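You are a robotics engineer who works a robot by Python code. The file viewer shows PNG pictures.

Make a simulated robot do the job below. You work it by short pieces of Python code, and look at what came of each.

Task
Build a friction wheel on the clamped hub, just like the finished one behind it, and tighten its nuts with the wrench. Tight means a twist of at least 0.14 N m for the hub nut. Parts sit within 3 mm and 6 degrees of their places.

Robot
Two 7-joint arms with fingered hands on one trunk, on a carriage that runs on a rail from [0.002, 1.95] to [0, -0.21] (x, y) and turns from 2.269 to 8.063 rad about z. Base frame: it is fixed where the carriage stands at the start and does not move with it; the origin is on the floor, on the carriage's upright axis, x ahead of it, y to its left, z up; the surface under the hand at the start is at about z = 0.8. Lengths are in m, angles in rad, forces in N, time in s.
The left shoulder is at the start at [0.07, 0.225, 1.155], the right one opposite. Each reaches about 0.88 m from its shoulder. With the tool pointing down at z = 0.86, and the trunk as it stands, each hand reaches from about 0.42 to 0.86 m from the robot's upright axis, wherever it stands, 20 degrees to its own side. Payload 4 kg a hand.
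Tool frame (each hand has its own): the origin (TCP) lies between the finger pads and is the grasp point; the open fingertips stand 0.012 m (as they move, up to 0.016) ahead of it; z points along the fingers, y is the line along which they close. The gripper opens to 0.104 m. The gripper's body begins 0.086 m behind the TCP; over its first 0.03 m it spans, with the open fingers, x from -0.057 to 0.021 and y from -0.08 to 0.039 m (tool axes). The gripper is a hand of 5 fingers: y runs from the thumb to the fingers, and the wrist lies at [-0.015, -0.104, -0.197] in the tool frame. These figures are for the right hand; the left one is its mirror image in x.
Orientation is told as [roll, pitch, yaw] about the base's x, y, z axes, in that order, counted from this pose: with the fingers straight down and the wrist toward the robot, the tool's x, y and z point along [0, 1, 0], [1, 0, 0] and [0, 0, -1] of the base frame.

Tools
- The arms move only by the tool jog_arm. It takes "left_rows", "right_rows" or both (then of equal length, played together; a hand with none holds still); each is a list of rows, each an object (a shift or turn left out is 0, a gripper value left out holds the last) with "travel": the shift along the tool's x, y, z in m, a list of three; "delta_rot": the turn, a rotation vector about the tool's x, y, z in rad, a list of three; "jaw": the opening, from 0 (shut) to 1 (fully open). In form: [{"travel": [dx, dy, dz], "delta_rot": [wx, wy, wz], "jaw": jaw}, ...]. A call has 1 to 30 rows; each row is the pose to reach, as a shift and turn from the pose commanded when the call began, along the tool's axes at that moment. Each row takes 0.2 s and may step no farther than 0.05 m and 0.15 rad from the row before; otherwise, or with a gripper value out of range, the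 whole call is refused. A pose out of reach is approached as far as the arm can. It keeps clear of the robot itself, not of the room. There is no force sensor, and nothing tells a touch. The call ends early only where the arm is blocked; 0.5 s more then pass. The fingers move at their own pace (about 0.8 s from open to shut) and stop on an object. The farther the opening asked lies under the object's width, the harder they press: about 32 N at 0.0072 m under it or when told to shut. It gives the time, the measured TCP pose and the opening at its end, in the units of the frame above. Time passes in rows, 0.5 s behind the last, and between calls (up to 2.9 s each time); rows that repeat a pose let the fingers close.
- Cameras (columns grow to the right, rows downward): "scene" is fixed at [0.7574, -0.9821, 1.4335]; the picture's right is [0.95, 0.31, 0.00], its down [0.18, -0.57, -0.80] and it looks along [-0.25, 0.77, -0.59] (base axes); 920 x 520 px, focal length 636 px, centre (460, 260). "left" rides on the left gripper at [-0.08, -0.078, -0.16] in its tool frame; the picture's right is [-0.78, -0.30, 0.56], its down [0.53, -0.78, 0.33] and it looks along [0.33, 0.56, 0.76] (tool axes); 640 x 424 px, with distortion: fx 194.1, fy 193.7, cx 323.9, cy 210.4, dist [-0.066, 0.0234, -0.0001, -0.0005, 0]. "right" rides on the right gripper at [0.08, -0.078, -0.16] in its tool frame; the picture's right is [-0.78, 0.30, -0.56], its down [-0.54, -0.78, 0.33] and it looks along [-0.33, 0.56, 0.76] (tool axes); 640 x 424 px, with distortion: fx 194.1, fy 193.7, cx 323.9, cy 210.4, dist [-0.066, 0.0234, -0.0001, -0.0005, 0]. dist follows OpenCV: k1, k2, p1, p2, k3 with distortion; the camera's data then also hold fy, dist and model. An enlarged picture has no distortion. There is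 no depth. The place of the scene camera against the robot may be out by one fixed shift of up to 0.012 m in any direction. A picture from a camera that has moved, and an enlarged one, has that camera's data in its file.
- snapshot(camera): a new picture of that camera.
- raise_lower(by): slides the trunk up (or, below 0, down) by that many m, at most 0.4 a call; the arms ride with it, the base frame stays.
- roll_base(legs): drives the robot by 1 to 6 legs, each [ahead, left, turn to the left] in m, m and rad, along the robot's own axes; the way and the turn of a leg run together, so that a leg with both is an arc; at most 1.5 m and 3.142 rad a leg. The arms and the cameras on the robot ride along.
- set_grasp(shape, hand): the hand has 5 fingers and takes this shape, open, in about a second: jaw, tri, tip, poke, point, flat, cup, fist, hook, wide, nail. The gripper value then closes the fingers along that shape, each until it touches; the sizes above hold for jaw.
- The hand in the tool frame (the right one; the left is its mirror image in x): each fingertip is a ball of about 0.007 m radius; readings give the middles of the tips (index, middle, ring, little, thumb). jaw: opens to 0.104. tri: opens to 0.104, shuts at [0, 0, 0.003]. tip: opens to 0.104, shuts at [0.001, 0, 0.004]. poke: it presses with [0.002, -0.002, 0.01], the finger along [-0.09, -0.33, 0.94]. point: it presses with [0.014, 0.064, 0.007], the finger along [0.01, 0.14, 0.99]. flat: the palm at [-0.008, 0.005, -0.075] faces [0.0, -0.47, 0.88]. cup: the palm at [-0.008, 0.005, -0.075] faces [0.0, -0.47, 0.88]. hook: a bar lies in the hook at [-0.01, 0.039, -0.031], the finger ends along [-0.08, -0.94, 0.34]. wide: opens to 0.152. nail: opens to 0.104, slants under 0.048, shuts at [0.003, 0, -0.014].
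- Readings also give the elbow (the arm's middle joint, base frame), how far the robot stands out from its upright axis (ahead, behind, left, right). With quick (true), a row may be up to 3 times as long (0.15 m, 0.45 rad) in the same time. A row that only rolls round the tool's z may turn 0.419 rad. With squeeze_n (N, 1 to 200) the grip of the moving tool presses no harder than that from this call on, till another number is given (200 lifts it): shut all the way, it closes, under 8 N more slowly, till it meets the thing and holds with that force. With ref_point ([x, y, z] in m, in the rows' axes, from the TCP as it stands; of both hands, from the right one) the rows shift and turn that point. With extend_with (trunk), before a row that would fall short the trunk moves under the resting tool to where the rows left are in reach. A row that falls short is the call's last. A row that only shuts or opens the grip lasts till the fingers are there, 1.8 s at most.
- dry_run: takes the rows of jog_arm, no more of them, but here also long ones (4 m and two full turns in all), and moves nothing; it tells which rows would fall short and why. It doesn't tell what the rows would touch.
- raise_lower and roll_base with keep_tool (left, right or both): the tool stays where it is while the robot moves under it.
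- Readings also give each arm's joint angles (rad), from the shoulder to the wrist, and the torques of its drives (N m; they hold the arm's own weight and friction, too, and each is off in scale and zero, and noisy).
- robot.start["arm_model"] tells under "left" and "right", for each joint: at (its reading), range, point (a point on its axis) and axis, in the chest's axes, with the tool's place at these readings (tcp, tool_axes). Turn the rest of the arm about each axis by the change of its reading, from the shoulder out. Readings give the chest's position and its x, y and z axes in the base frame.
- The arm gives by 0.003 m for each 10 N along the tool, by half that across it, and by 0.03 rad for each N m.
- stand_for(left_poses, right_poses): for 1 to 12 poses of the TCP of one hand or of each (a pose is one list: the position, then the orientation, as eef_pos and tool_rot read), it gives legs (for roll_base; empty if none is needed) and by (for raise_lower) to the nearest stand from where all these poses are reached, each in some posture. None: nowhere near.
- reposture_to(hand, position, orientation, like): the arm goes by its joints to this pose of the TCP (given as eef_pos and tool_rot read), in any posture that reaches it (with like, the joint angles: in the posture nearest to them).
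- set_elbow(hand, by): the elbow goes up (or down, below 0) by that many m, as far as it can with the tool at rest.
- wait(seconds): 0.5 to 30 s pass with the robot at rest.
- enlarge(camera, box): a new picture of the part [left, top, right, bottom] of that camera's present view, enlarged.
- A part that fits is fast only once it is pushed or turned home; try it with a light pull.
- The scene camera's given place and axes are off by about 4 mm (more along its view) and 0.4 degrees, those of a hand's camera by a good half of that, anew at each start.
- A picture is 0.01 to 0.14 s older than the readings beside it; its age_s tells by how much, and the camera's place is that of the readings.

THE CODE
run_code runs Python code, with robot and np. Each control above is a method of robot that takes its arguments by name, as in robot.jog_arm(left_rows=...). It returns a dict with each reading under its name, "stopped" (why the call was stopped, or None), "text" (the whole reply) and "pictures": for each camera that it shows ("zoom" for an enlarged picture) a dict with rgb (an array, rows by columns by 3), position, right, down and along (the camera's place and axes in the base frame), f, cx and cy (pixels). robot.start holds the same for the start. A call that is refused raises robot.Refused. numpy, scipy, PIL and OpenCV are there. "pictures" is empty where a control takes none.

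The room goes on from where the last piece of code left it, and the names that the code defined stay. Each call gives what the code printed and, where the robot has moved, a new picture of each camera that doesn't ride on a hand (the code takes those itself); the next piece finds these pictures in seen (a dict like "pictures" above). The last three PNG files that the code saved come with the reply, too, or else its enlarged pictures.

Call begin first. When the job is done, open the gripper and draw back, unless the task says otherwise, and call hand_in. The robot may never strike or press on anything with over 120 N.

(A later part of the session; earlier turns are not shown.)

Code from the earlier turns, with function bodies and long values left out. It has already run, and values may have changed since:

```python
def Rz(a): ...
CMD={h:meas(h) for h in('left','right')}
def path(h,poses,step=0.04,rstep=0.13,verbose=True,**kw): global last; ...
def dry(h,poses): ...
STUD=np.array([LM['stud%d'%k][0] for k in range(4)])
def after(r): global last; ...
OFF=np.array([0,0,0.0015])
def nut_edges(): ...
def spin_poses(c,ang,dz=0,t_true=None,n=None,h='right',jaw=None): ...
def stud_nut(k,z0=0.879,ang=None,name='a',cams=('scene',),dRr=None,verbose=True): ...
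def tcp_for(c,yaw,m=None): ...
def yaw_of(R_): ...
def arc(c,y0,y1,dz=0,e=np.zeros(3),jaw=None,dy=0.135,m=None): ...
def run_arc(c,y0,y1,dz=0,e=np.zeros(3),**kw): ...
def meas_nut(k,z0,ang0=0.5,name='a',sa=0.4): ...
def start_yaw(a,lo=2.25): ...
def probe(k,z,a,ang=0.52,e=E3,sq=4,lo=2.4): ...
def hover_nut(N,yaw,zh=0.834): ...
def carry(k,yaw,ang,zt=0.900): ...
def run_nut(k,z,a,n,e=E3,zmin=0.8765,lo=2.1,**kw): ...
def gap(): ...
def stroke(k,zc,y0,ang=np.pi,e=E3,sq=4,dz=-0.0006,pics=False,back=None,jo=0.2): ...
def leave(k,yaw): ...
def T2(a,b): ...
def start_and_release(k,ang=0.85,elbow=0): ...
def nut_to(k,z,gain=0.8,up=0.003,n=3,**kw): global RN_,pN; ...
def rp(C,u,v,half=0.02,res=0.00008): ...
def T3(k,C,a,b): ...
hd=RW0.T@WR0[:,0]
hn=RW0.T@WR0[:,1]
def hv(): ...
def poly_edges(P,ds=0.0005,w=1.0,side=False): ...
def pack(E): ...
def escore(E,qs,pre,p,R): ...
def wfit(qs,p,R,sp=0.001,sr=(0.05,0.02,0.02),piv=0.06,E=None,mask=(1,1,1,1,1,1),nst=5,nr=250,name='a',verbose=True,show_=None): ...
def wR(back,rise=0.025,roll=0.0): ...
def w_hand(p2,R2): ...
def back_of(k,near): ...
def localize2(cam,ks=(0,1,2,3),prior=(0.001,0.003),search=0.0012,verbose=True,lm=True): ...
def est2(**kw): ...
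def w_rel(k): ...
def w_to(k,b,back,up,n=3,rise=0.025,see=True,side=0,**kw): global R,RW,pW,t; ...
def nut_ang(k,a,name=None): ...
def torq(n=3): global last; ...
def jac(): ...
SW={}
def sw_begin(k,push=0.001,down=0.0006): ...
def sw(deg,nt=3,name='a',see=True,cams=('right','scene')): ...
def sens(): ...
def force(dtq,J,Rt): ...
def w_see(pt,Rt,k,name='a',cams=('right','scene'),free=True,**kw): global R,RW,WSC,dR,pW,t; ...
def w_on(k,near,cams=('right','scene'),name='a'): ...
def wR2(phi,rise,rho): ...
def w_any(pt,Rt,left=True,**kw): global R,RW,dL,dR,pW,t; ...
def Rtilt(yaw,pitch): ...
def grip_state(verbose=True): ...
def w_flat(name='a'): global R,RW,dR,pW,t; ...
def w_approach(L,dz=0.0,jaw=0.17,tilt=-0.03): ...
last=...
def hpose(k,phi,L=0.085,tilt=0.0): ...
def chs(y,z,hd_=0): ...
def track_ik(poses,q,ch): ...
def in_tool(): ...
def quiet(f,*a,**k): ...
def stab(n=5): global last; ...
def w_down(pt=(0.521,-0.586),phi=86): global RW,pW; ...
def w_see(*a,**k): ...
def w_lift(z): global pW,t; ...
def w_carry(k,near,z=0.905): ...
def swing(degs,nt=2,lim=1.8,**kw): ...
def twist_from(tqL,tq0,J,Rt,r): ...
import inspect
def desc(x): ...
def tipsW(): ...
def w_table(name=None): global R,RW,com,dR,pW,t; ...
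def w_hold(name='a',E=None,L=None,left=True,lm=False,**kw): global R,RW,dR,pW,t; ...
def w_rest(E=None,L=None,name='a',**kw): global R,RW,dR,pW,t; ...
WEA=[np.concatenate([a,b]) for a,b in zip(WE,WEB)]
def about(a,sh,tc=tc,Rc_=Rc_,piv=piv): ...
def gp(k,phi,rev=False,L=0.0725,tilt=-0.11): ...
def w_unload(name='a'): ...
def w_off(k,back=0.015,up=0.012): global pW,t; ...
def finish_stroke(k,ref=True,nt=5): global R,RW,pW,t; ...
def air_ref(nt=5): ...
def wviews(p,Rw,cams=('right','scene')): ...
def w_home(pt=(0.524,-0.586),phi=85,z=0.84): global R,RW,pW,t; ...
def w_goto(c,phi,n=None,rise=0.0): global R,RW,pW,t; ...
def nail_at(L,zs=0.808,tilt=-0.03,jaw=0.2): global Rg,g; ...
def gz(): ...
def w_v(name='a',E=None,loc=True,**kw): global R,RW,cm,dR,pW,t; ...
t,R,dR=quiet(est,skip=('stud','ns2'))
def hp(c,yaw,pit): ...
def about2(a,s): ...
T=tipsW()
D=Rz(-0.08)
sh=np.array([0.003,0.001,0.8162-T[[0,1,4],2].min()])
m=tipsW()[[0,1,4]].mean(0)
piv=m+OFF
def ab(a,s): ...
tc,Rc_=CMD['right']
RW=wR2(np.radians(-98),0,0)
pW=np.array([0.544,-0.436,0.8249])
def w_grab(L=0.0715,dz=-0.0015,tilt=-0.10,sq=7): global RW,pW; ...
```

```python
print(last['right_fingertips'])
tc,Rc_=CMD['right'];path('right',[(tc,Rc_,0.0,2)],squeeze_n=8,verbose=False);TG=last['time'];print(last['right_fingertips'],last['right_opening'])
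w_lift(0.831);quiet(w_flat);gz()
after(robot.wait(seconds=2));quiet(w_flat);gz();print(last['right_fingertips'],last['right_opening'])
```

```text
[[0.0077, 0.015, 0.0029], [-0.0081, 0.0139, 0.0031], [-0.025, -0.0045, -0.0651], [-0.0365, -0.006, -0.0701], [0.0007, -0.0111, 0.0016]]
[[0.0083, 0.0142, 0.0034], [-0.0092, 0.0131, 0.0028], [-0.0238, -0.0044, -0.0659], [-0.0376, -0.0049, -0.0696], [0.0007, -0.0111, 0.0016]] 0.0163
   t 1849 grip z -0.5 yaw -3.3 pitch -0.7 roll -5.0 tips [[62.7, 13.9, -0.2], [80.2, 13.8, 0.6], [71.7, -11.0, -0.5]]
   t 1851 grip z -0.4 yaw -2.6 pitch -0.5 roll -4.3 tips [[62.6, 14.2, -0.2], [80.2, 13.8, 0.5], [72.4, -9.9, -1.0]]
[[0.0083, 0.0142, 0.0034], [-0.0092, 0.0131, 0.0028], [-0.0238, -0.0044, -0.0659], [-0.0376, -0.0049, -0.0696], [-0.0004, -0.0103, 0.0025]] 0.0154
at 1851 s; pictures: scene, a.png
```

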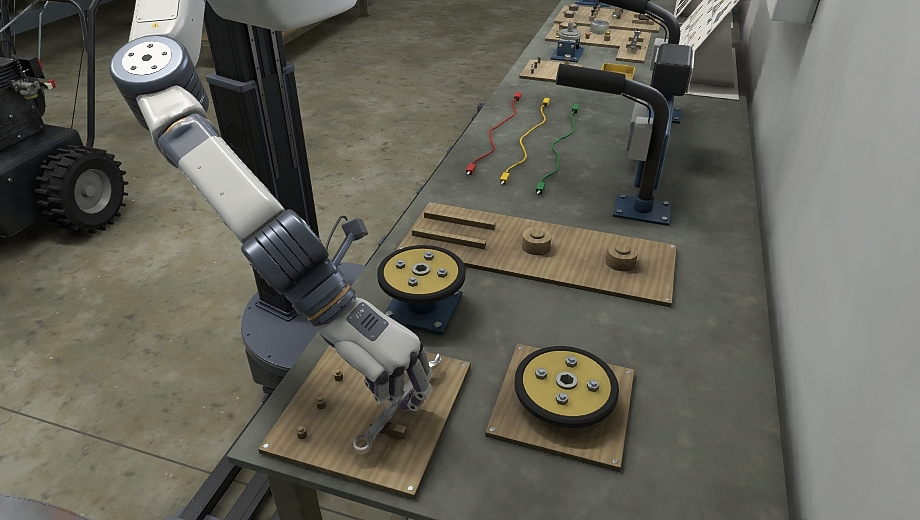

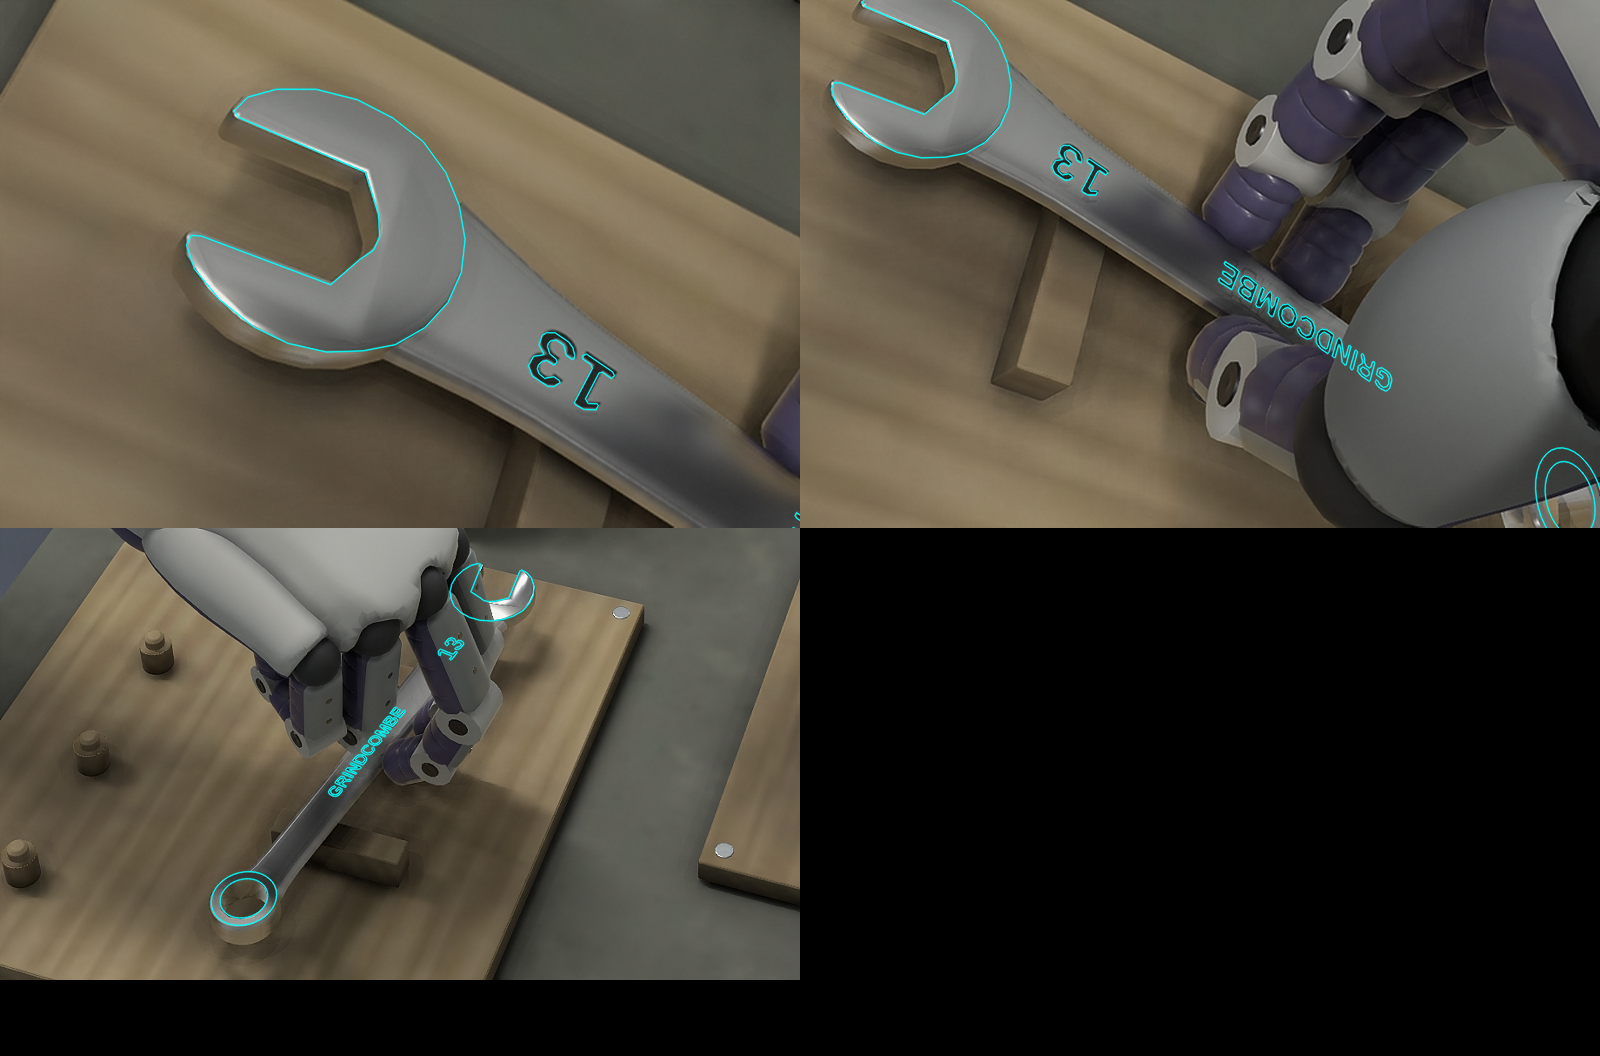

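```python
w_down(pt=(0.530,-0.44),phi=-93);gz()
w_grab(dz=-0.0026)
tc,Rc_=CMD['right'];path('right',[(tc,Rc_,0.0,2)],squeeze_n=8,verbose=False);TG=last['time'];quiet(w_flat);gz();print(last['right_fingertips'],last['right_opening'])
```

```text
t 1854 grip z 0.0 yaw -1.9 pitch -0.2 roll -3.1 tips [[62.1, 16.3, -0.8], [79.9, 18.1, 0.9], [72.2, -15.9, -1.2]]
   t 1855 grip z -1.1 yaw -0.5 pitch 0.2 roll -4.7 tips [[62.3, 17.8, -1.6], [80.1, 18.1, -1.5], [72.1, -17.4, -3.0]]
   t 1857 grip z -2.2 yaw 0.4 pitch 0.2 roll -4.1 tips [[62.2, 14.9, -2.7], [81.0, 14.0, -3.0], [71.4, -10.7, -2.8]]
opening 0.0114
   t 1858 grip z -2.2 yaw 0.8 pitch 0.1 roll -3.3 tips [[63.1, 14.1, -3.3], [81.1, 13.9, -3.2], [71.2, -10.6, -2.7]]
[[0.0087, 0.0113, 0.0045], [-0.0093, 0.0114, 0.0043], [-0.0251, -0.0049, -0.0652], [-0.0376, -0.0059, -0.07], [0.0002, -0.0132, 0.0024]] 0.0114
at 1858 s; pictures: scene, a.png
```

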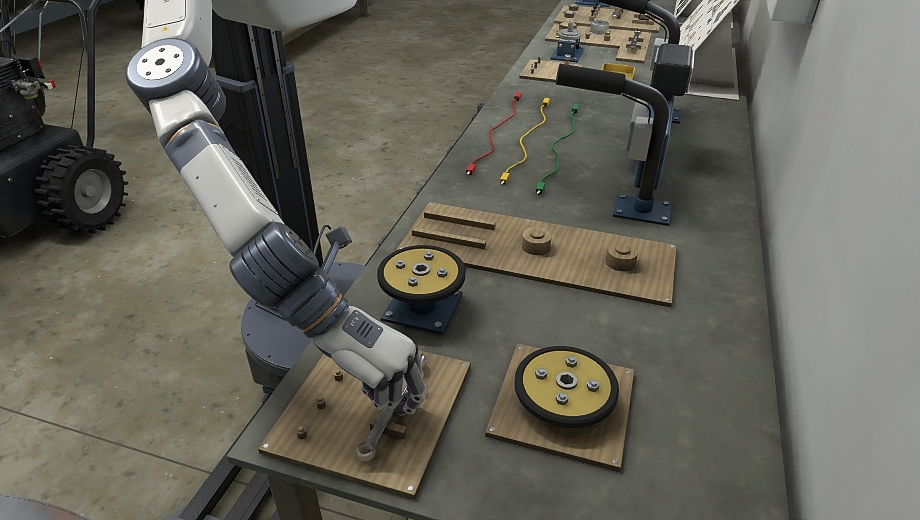

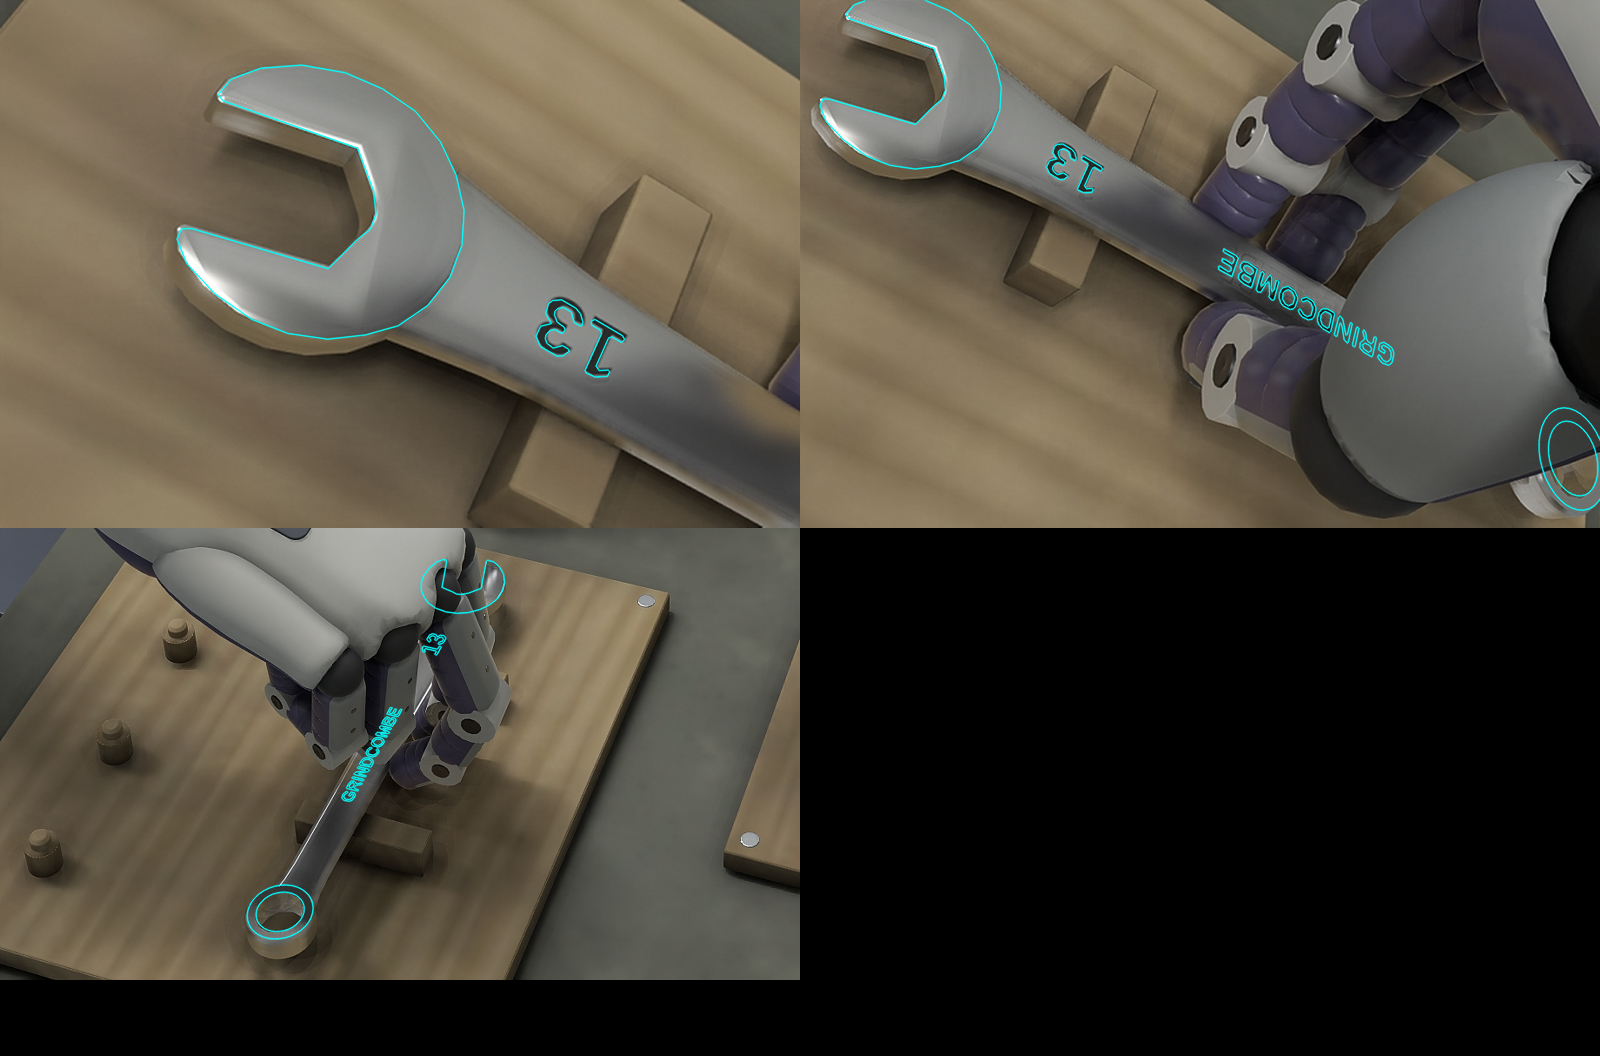

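```python
w_lift(0.832);quiet(w_flat);gz()
for i in range(3):
    tc,Rc_=CMD['right'];path('right',[(tc+[0.004,0,0.003],Rc_,None,3),(tc+[-0.003,0.003,0],Rc_,None,4),(tc,Rc_,None,3)],verbose=False);quiet(w_flat);gz()
```

```text
t 1859 grip z -2.2 yaw 1.2 pitch 1.9 roll -3.0 tips [[63.1, 14.1, -3.1], [81.1, 13.9, -3.5], [71.1, -10.6, -2.6]]
   t 1861 grip z -2.2 yaw 1.2 pitch 1.9 roll -2.9 tips [[63.0, 14.1, -3.1], [81.0, 13.9, -3.5], [71.1, -10.6, -2.5]]
   t 1863 grip z -2.1 yaw 2.7 pitch -0.2 roll -4.5 tips [[63.4, 14.4, -2.9], [79.8, 15.1, -2.7], [70.7, -10.6, -2.7]]
   t 1866 grip z -2.0 yaw 0.7 pitch -0.5 roll -3.7 tips [[63.4, 13.9, -3.1], [79.8, 15.2, -2.8], [70.5, -10.7, -3.5]]
at 1866 s; pictures: scene, a.png
```

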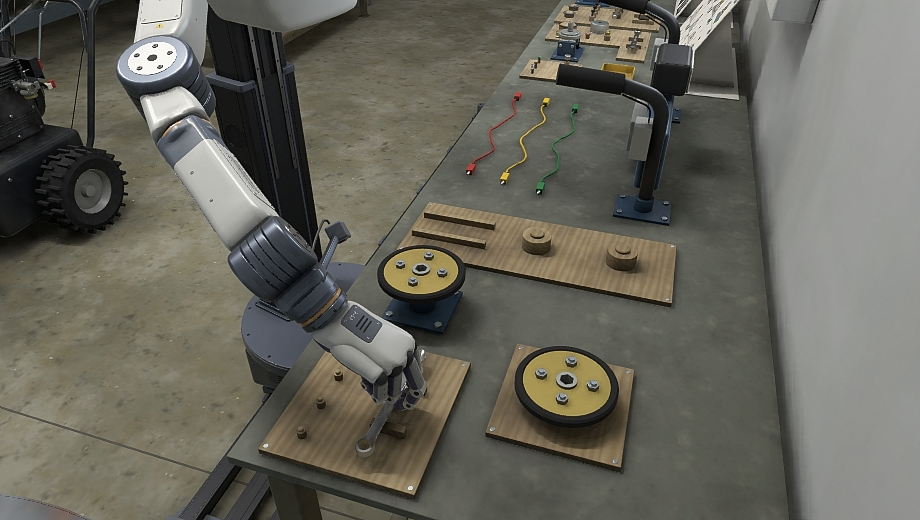

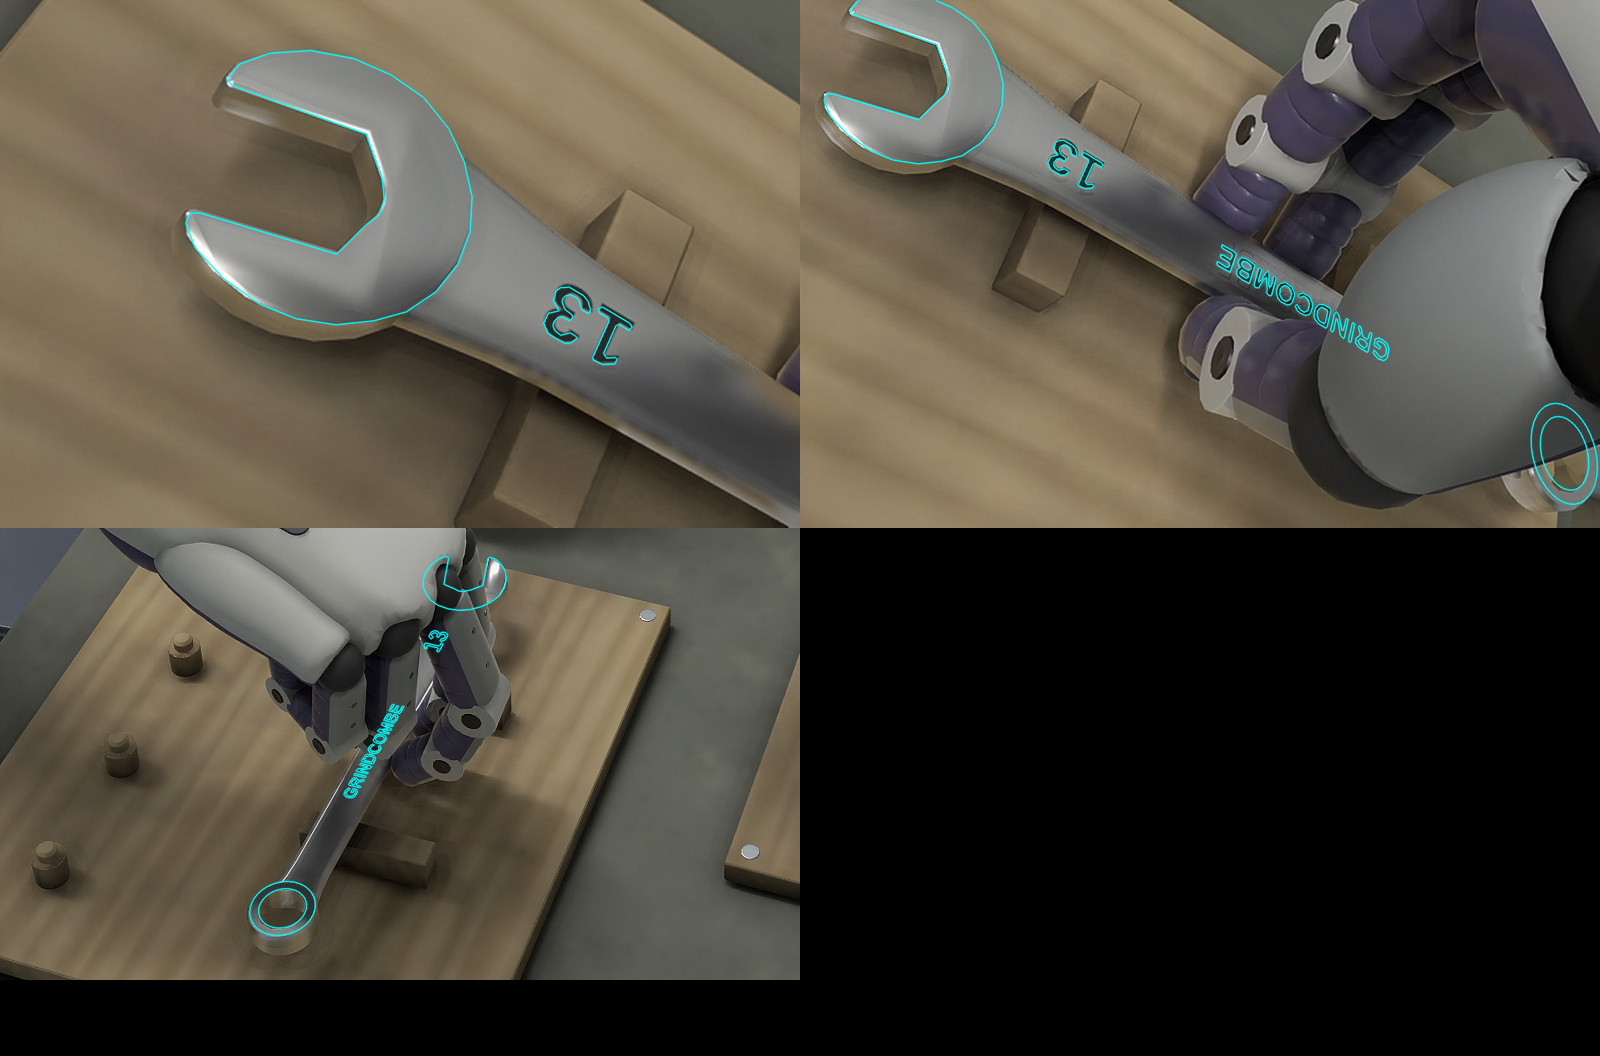

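```python
w_carry(0,240,z=0.90);print(last['right_joint angles'],last['right_elbow'])
print(w_on(0,240));gz()
```

```text
[0.887, 1.316, -1.253, 1.916, 0.552, -1.114, 1.407] [0.0142, -0.3936, 1.1784]
insert at 240.5
right t 1870.8 p [ 0.3991 -0.3803  0.8919] rpy [-0.032 -0.067 -0.784] open 0.0108 err mm [ 0.6 -0.5 -1. ] er [-0.002 -0.002  0.003] q [0.873, 1.304, -1.257, 1.902, 0.534, -1.108, 1.424] 
   t 1871 jaw back 18.5 side 0.6 up 15.7 ang 0.1 | rise 1.2 roll 0.4 | grip z -2.0 yaw 1.1 pitch -0.7 roll -3.7 sc 1.13
right t 1872.0 p [ 0.4012 -0.3775  0.8778] rpy [-0.039 -0.062 -0.787] open 0.0108 err mm [ 1.3 -1.8 -0.9] er [-0.004 -0.001  0.002] q [0.892, 1.279, -1.311, 1.881, 0.51, -1.103, 1.45] 
   t 1872 jaw back 14.3 side 0.5 up 1.7 ang 0.2 | rise 1.5 roll 0.3 | grip z -1.9 yaw 1.2 pitch -0.8 roll -3.4 sc 1.14
right t 1873.6 p [ 0.4084 -0.3631  0.8761] rpy [-0.036 -0.056 -0.784] open 0.0108 err mm [ 2.3  0.2 -1.3] er [-0.002 -0.001  0.009] q [0.894, 1.25, -1.306, 1.887, 0.508, -1.134, 1.459] 
   t 1874 jaw back 1.2 side -0.1 up 0.5 ang -0.3 | rise 1.4 roll -0.1 | grip z -1.8 yaw 0.7 pitch -0.7 roll -3.3 sc 1.14
True
   t 1874 grip z -1.8 yaw 0.7 pitch -0.7 roll -3.3 tips [[62.5, 14.0, -2.2], [80.3, 13.9, -2.5], [71.5, -10.3, -2.3]]
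at 1874 s; pictures: scene, a.png
```

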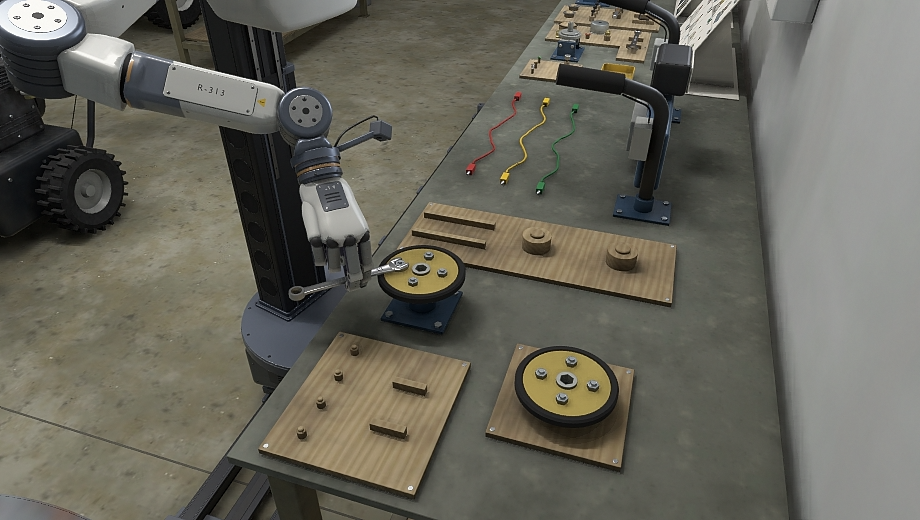

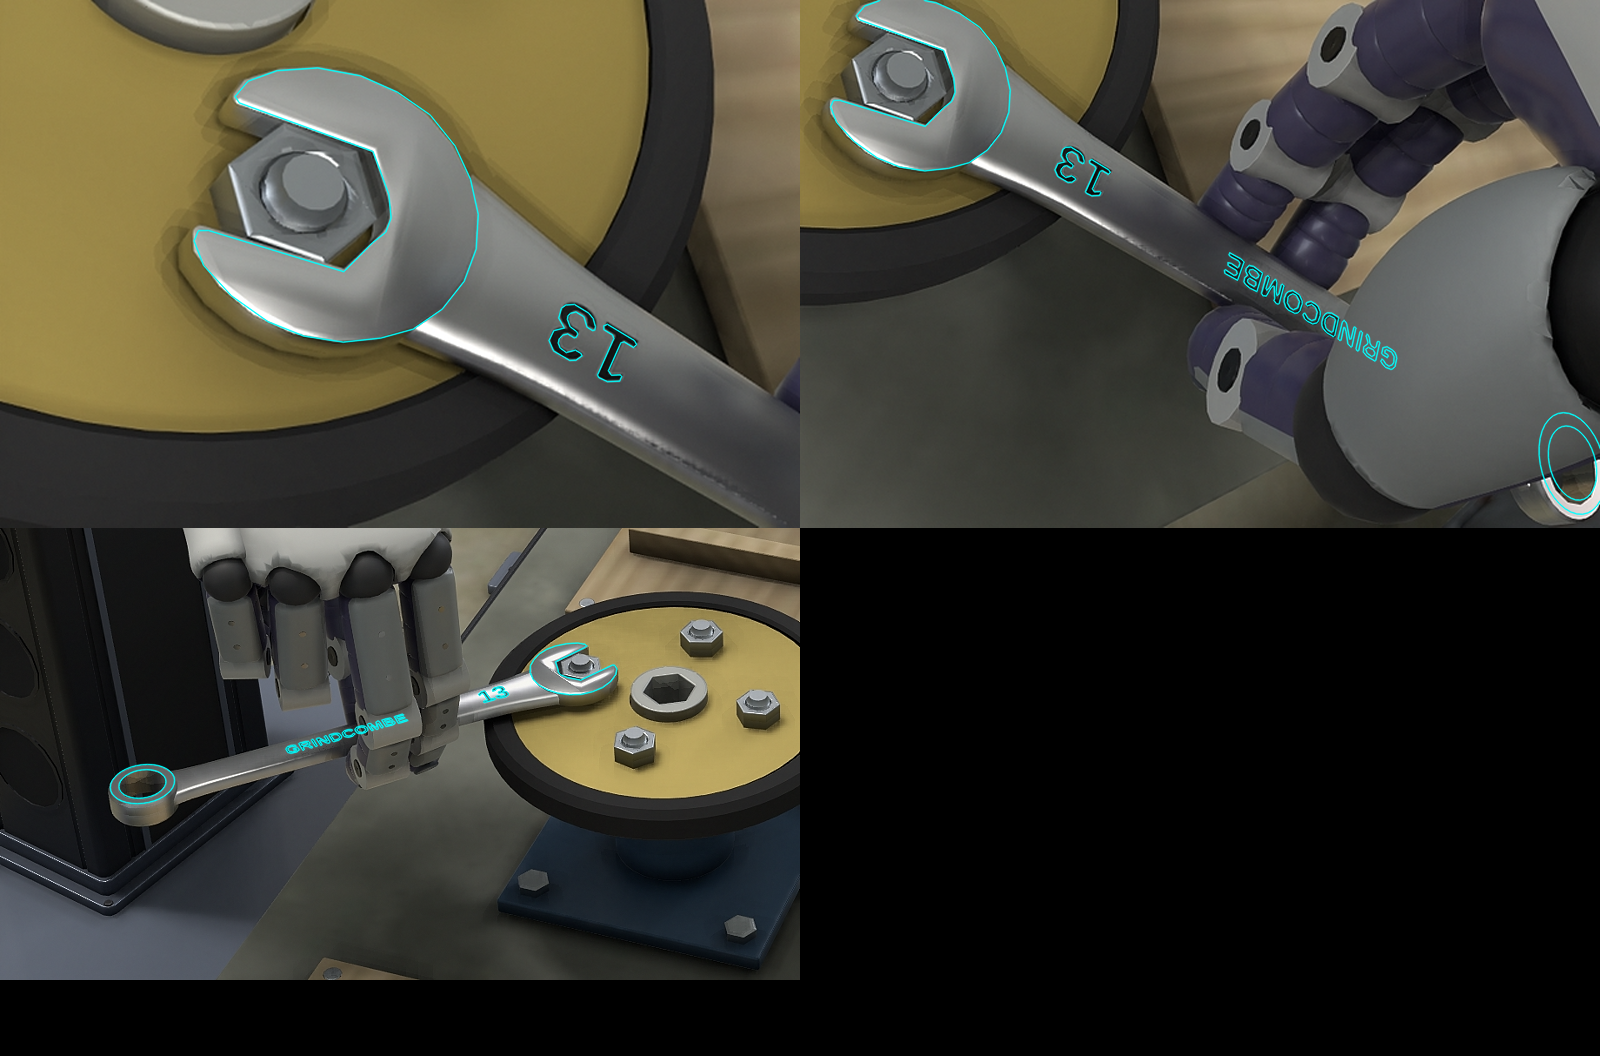

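```python
sw_begin(0,push=0.0007,down=0.0002)
def sw_dry(deg):
    c=STUD[SW['k']];P=[]
    for x in np.linspace(SW['deg'],deg,8)[1:]:
        D=Rz(-np.radians(x));P.append((c+D@(SW['t']-c)+SW['e'],D@SW['R'],None,1))
    tx=dry('right',P);print(deg,tx.split('\n')[0][:200]);return 'short' not in tx
def swing2(degs,lim=3.0,**kw):
    for dg in degs:
        sw(dg,nt=1,**kw);r_=SW['log'][-1];Rw=R.T@RW;z=(R.T@(pW+RW@hd*0.0725-t))[2]
        if dg-r_['wrench']>lim or pW[2]>0.8752+0.0024 or z>0 or abs(np.degrees(-(Rw@hn)[2])+3.5)>6 or WSC<0.8: print('stop');return False
    return True
sw_dry(90)
if sw_dry(66): swing2([4,18,34,50,66])
```

```text
90 every row is in reach
66 every row is in reach
   t 1875 jaw back 0.7 side -0.2 up 0.6 ang -4.6 | rise 1.0 roll -0.3 | grip z -1.9 yaw 0.3 pitch -0.9 roll -3.6 sc 1.16
== cmd 4.0 hand 3.9 wrench 4.3 nut 3.4 tq [10.44  6.2   8.56  1.7  -0.54  0.24  0.07] sd [0.06 0.06 0.07 0.24 0.04 0.02 0.03] tips [ 12.1  12.2 -12.1] lag mm -0.6
   t 1879 jaw back 0.6 side -0.4 up 0.4 ang -18.5 | rise 1.0 roll 0.1 | grip z -1.9 yaw 0.8 pitch -1.2 roll -3.1 sc 1.20
== cmd 18.0 hand 18.3 wrench 18.2 nut 15.9 tq [11.08  6.19  8.42  1.83 -0.54 -0.08  0.04] sd [0.35 0.07 0.23 0.05 0.04 0.   0.04] tips [ 12.1  12.2 -12.1] lag mm -0.4
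   t 1883 jaw back 0.7 side 0.1 up 0.3 ang 27.4 | rise -0.6 roll 0.5 | grip z 0.5 yaw 2.6 pitch -2.9 roll -2.4 sc 1.02
== cmd 34.0 hand 34.4 wrench 32.3 nut 34.2 tq [11.7   5.52  8.12  1.66 -0.56 -0.36  0.04] sd [0.03 0.31 0.04 0.05 0.04 0.02 0.02] tips [ 12.1  10.9 -12.9] lag mm -1.1
stop
at 1883 s; pictures: scene, a.png
```

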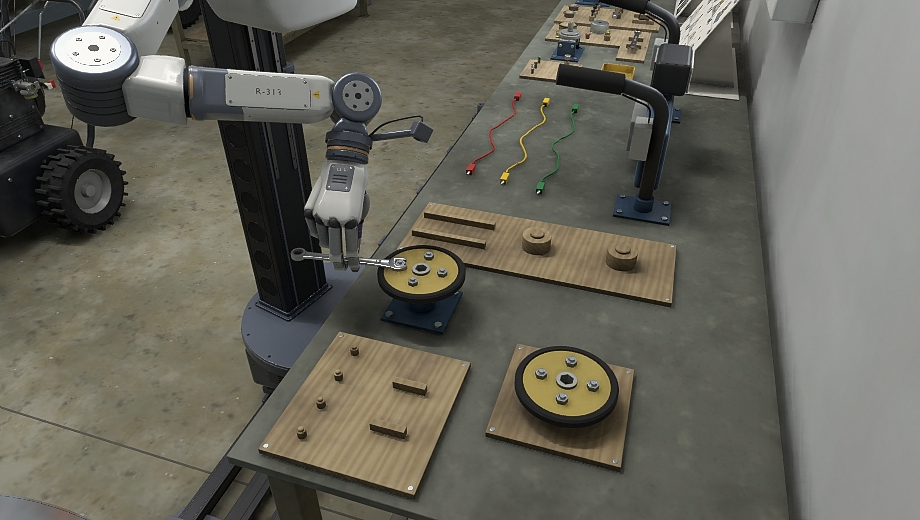

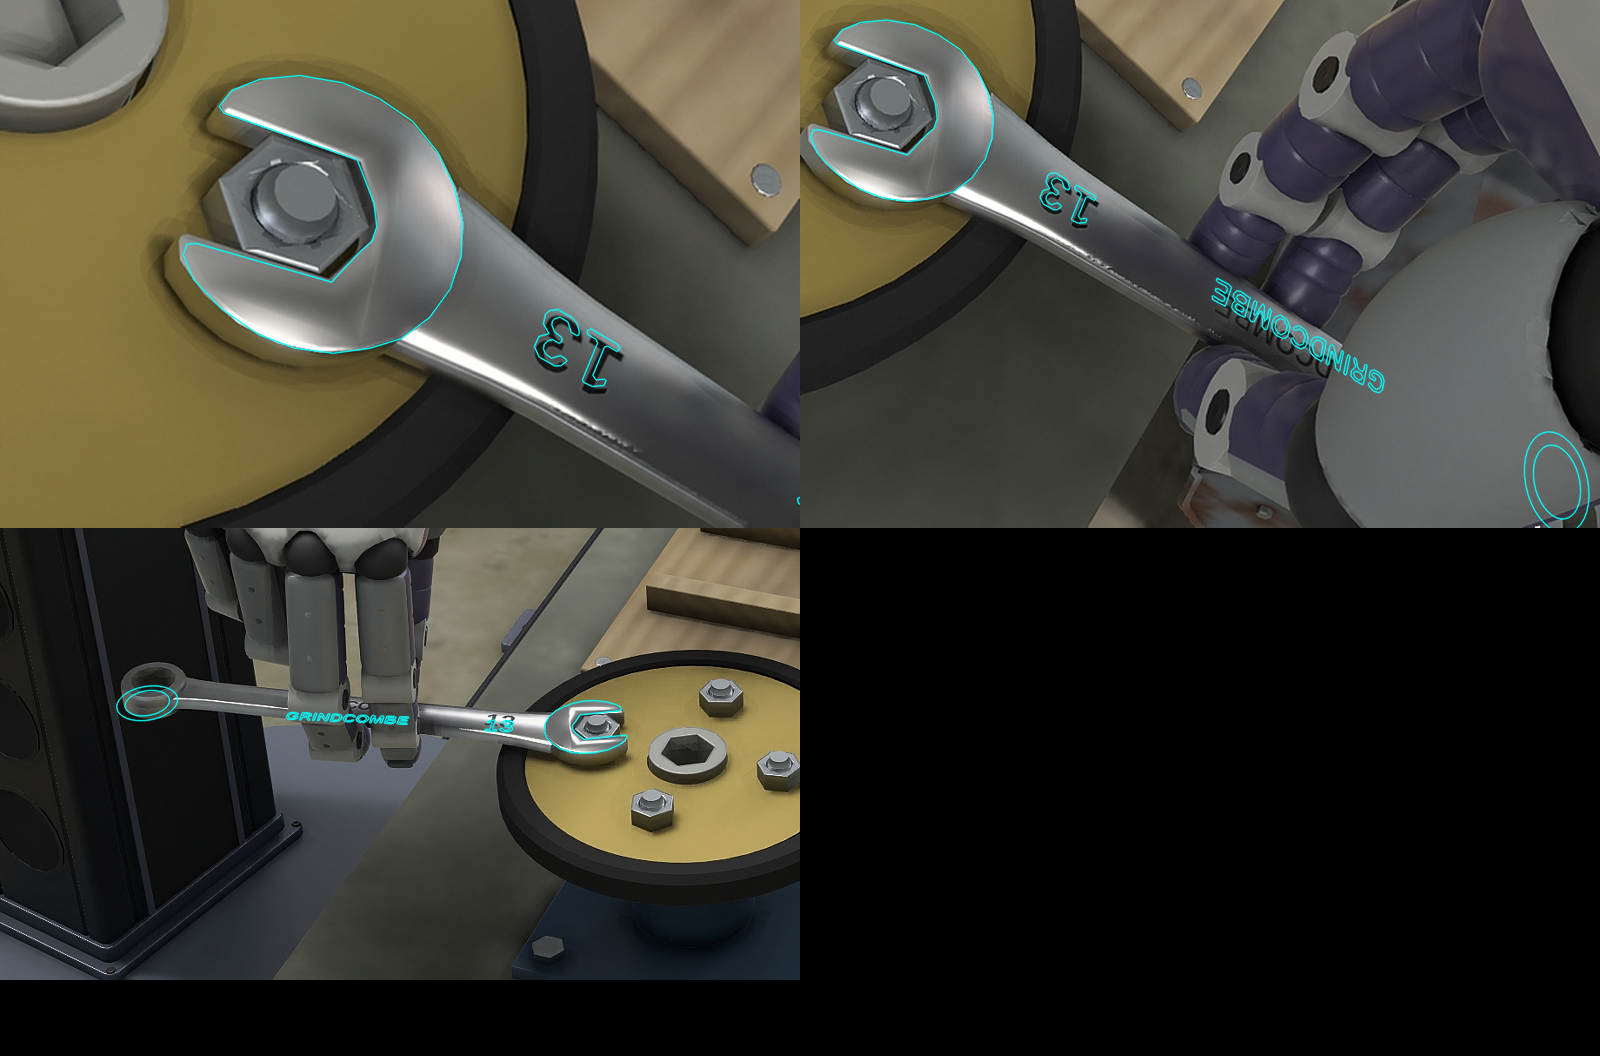

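```python
src=inspect.getsource(sw).replace("Dg=Rz(-np.radians(deg-d0)*0.6)","Dg=Rz(-np.radians(deg-d0)*0.97)").replace("np.radians(deg-d0)*0.3*(deg>d0)","np.radians(deg-d0)*0.9*(deg>d0)");exec(src)
d,da=w_see(pW,wR(SW['b']-np.radians(34.4),0.02),0,sr=(0.03,0.01,0.02));gz()
if (R.T@(pW+RW@hd*0.0725-t))[2]<-0.001: swing2([45,56,66])
```

```text
t 1883 jaw back 0.7 side 0.2 up 0.3 ang 24.7 | rise 1.3 roll 0.4 | grip z -2.1 yaw 0.1 pitch -0.9 roll -2.7 sc 1.16
   t 1883 grip z -2.1 yaw 0.1 pitch -0.9 roll -2.7 tips [[62.4, 14.0, -2.7], [80.0, 12.7, -2.5], [70.6, -11.1, -1.5]]
   t 1886 jaw back 0.6 side -0.0 up 0.4 ang 14.3 | rise 1.6 roll 0.1 | grip z -2.3 yaw 0.6 pitch -0.5 roll -3.0 sc 1.16
== cmd 45.0 hand 45.3 wrench 45.4 nut 44.6 tq [12.38  5.9   7.99  1.97 -0.45 -0.39  0.  ] sd [0.2  0.23 0.27 0.05 0.05 0.06 0.01] tips [ 12.1  10.9 -13.4] lag mm -0.4
   t 1889 jaw back 0.8 side -0.1 up 0.3 ang 3.5 | rise 1.3 roll 0.2 | grip z -2.4 yaw 0.6 pitch -0.6 roll -2.7 sc 1.15
== cmd 56.0 hand 56.1 wrench 56.1 nut 55.8 tq [13.03  4.88  7.9   2.   -0.33 -0.71  0.04] sd [0.33 0.25 0.05 0.31 0.07 0.08 0.01] tips [ 12.1  10.9 -12.1] lag mm -0.0
   t 1892 jaw back 0.8 side -0.1 up 0.0 ang -6.6 | rise 1.9 roll 0.3 | grip z -2.6 yaw 0.8 pitch -0.3 roll -2.8 sc 1.11
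== cmd 66.0 hand 66.4 wrench 66.2 nut 63.9 tq [13.23  3.97  7.54  1.71 -0.02 -0.81 -0.02] sd [0.15 0.12 0.34 0.01 0.02 0.05 0.01] tips [ 12.1  11.6 -12.1] lag mm -0.2
at 1892 s; pictures: scene, a.png
```

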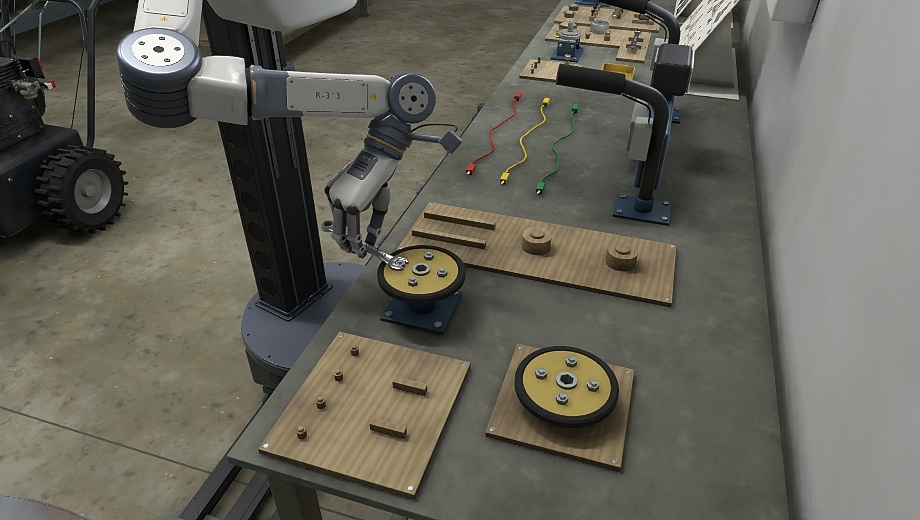

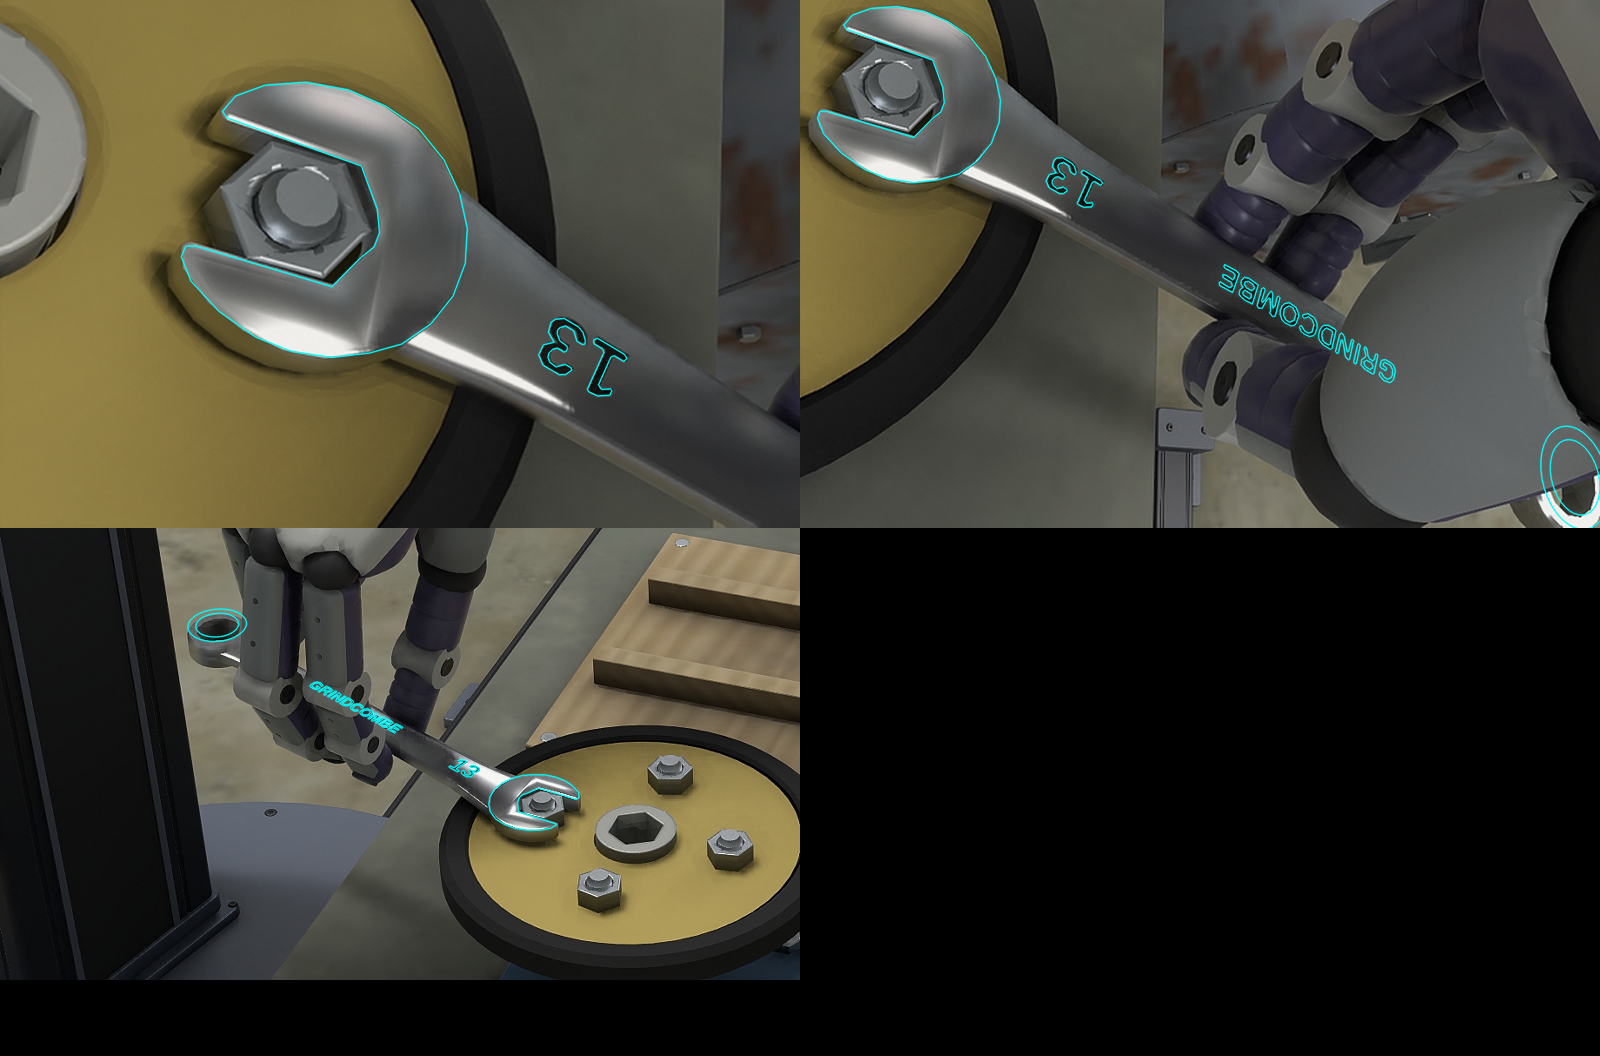

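```python
def w_unload(name='a'):
    k=SW['k']
    for i in range(4):
        b=np.arctan2(RW[1,0],RW[0,0]);a=SW['an']+np.pi/6;x=np.degrees((a-b+np.pi/6)%(np.pi/3)-np.pi/6)
        r_=SW['log'][-1];lag=SW['deg']-r_['wrench']
        print('   jaw ahead of nut %.1f, wrench lag %.1f'%(x,lag))
        if i>0 and x<1.0: return True
        sw(SW['deg']-(max(lag,0)+max(x,1.5) if i==0 else max(x,1.0)),nt=0,name=name)
    return False
finish_stroke(0,ref=False,nt=0)
if pW[2]>0.884:
    b0=np.arctan2(RW[1,0],RW[0,0])%(2*np.pi);b=back_of(0,np.radians(235));print(np.degrees([b0,b]))
    w_lift(0.893)
    for x in np.linspace(b0,b,4)[1:]: quiet(w_to,0,x,0.008 if x<b-0.01 else 0.017,0.893-0.8752,n=5,see=False)
    w_see(pW,RW,0);gz()
```

```text
loaded [13.08  4.09  7.2   1.7  -0.04 -0.86 -0.01]
   jaw ahead of nut 2.7, wrench lag -0.2
   t 1893 jaw back 1.2 side -0.2 up -0.1 ang -4.1 | rise 1.4 roll 1.7 | grip z -2.3 yaw 0.8 pitch -0.9 roll -1.4 sc 1.13
== cmd 63.3 hand 63.9 wrench 63.8 nut 64.6 tq [13.98  4.69  7.    1.63 -0.26 -0.71  0.01] sd [0. 0. 0. 0. 0. 0. 0.] tips [ 11.9  11.6 -12.1] lag mm -0.3
   jaw ahead of nut -0.6, wrench lag -0.5
   t 1894 jaw back 3.8 side -0.1 up -0.2 ang 0.7 | rise 1.5 roll 1.4 | grip z -1.7 yaw 0.6 pitch -0.8 roll -1.6 sc 1.07
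   t 1896 jaw back 14.9 side -3.2 up 9.1 ang 5.5 | rise 5.7 roll 2.1 | grip z -4.2 yaw 5.6 pitch 3.1 roll -0.8 sc 0.57
nut now 25.9, total 64
[181.4132 235.8943]
   t 1901 jaw back 15.8 side -13.8 up 15.4 ang 15.5 | rise 3.6 roll 2.6 | grip z -4.4 yaw 20.6 pitch 5.1 roll 1.0 sc 0.30
   t 1901 grip z -4.4 yaw 20.6 pitch 5.1 roll 1.0 tips [[62.0, -1.1, -3.6], [78.4, -6.5, -4.4], [68.5, -5.8, -1.4]]
at 1901 s; pictures: scene, a.png
```

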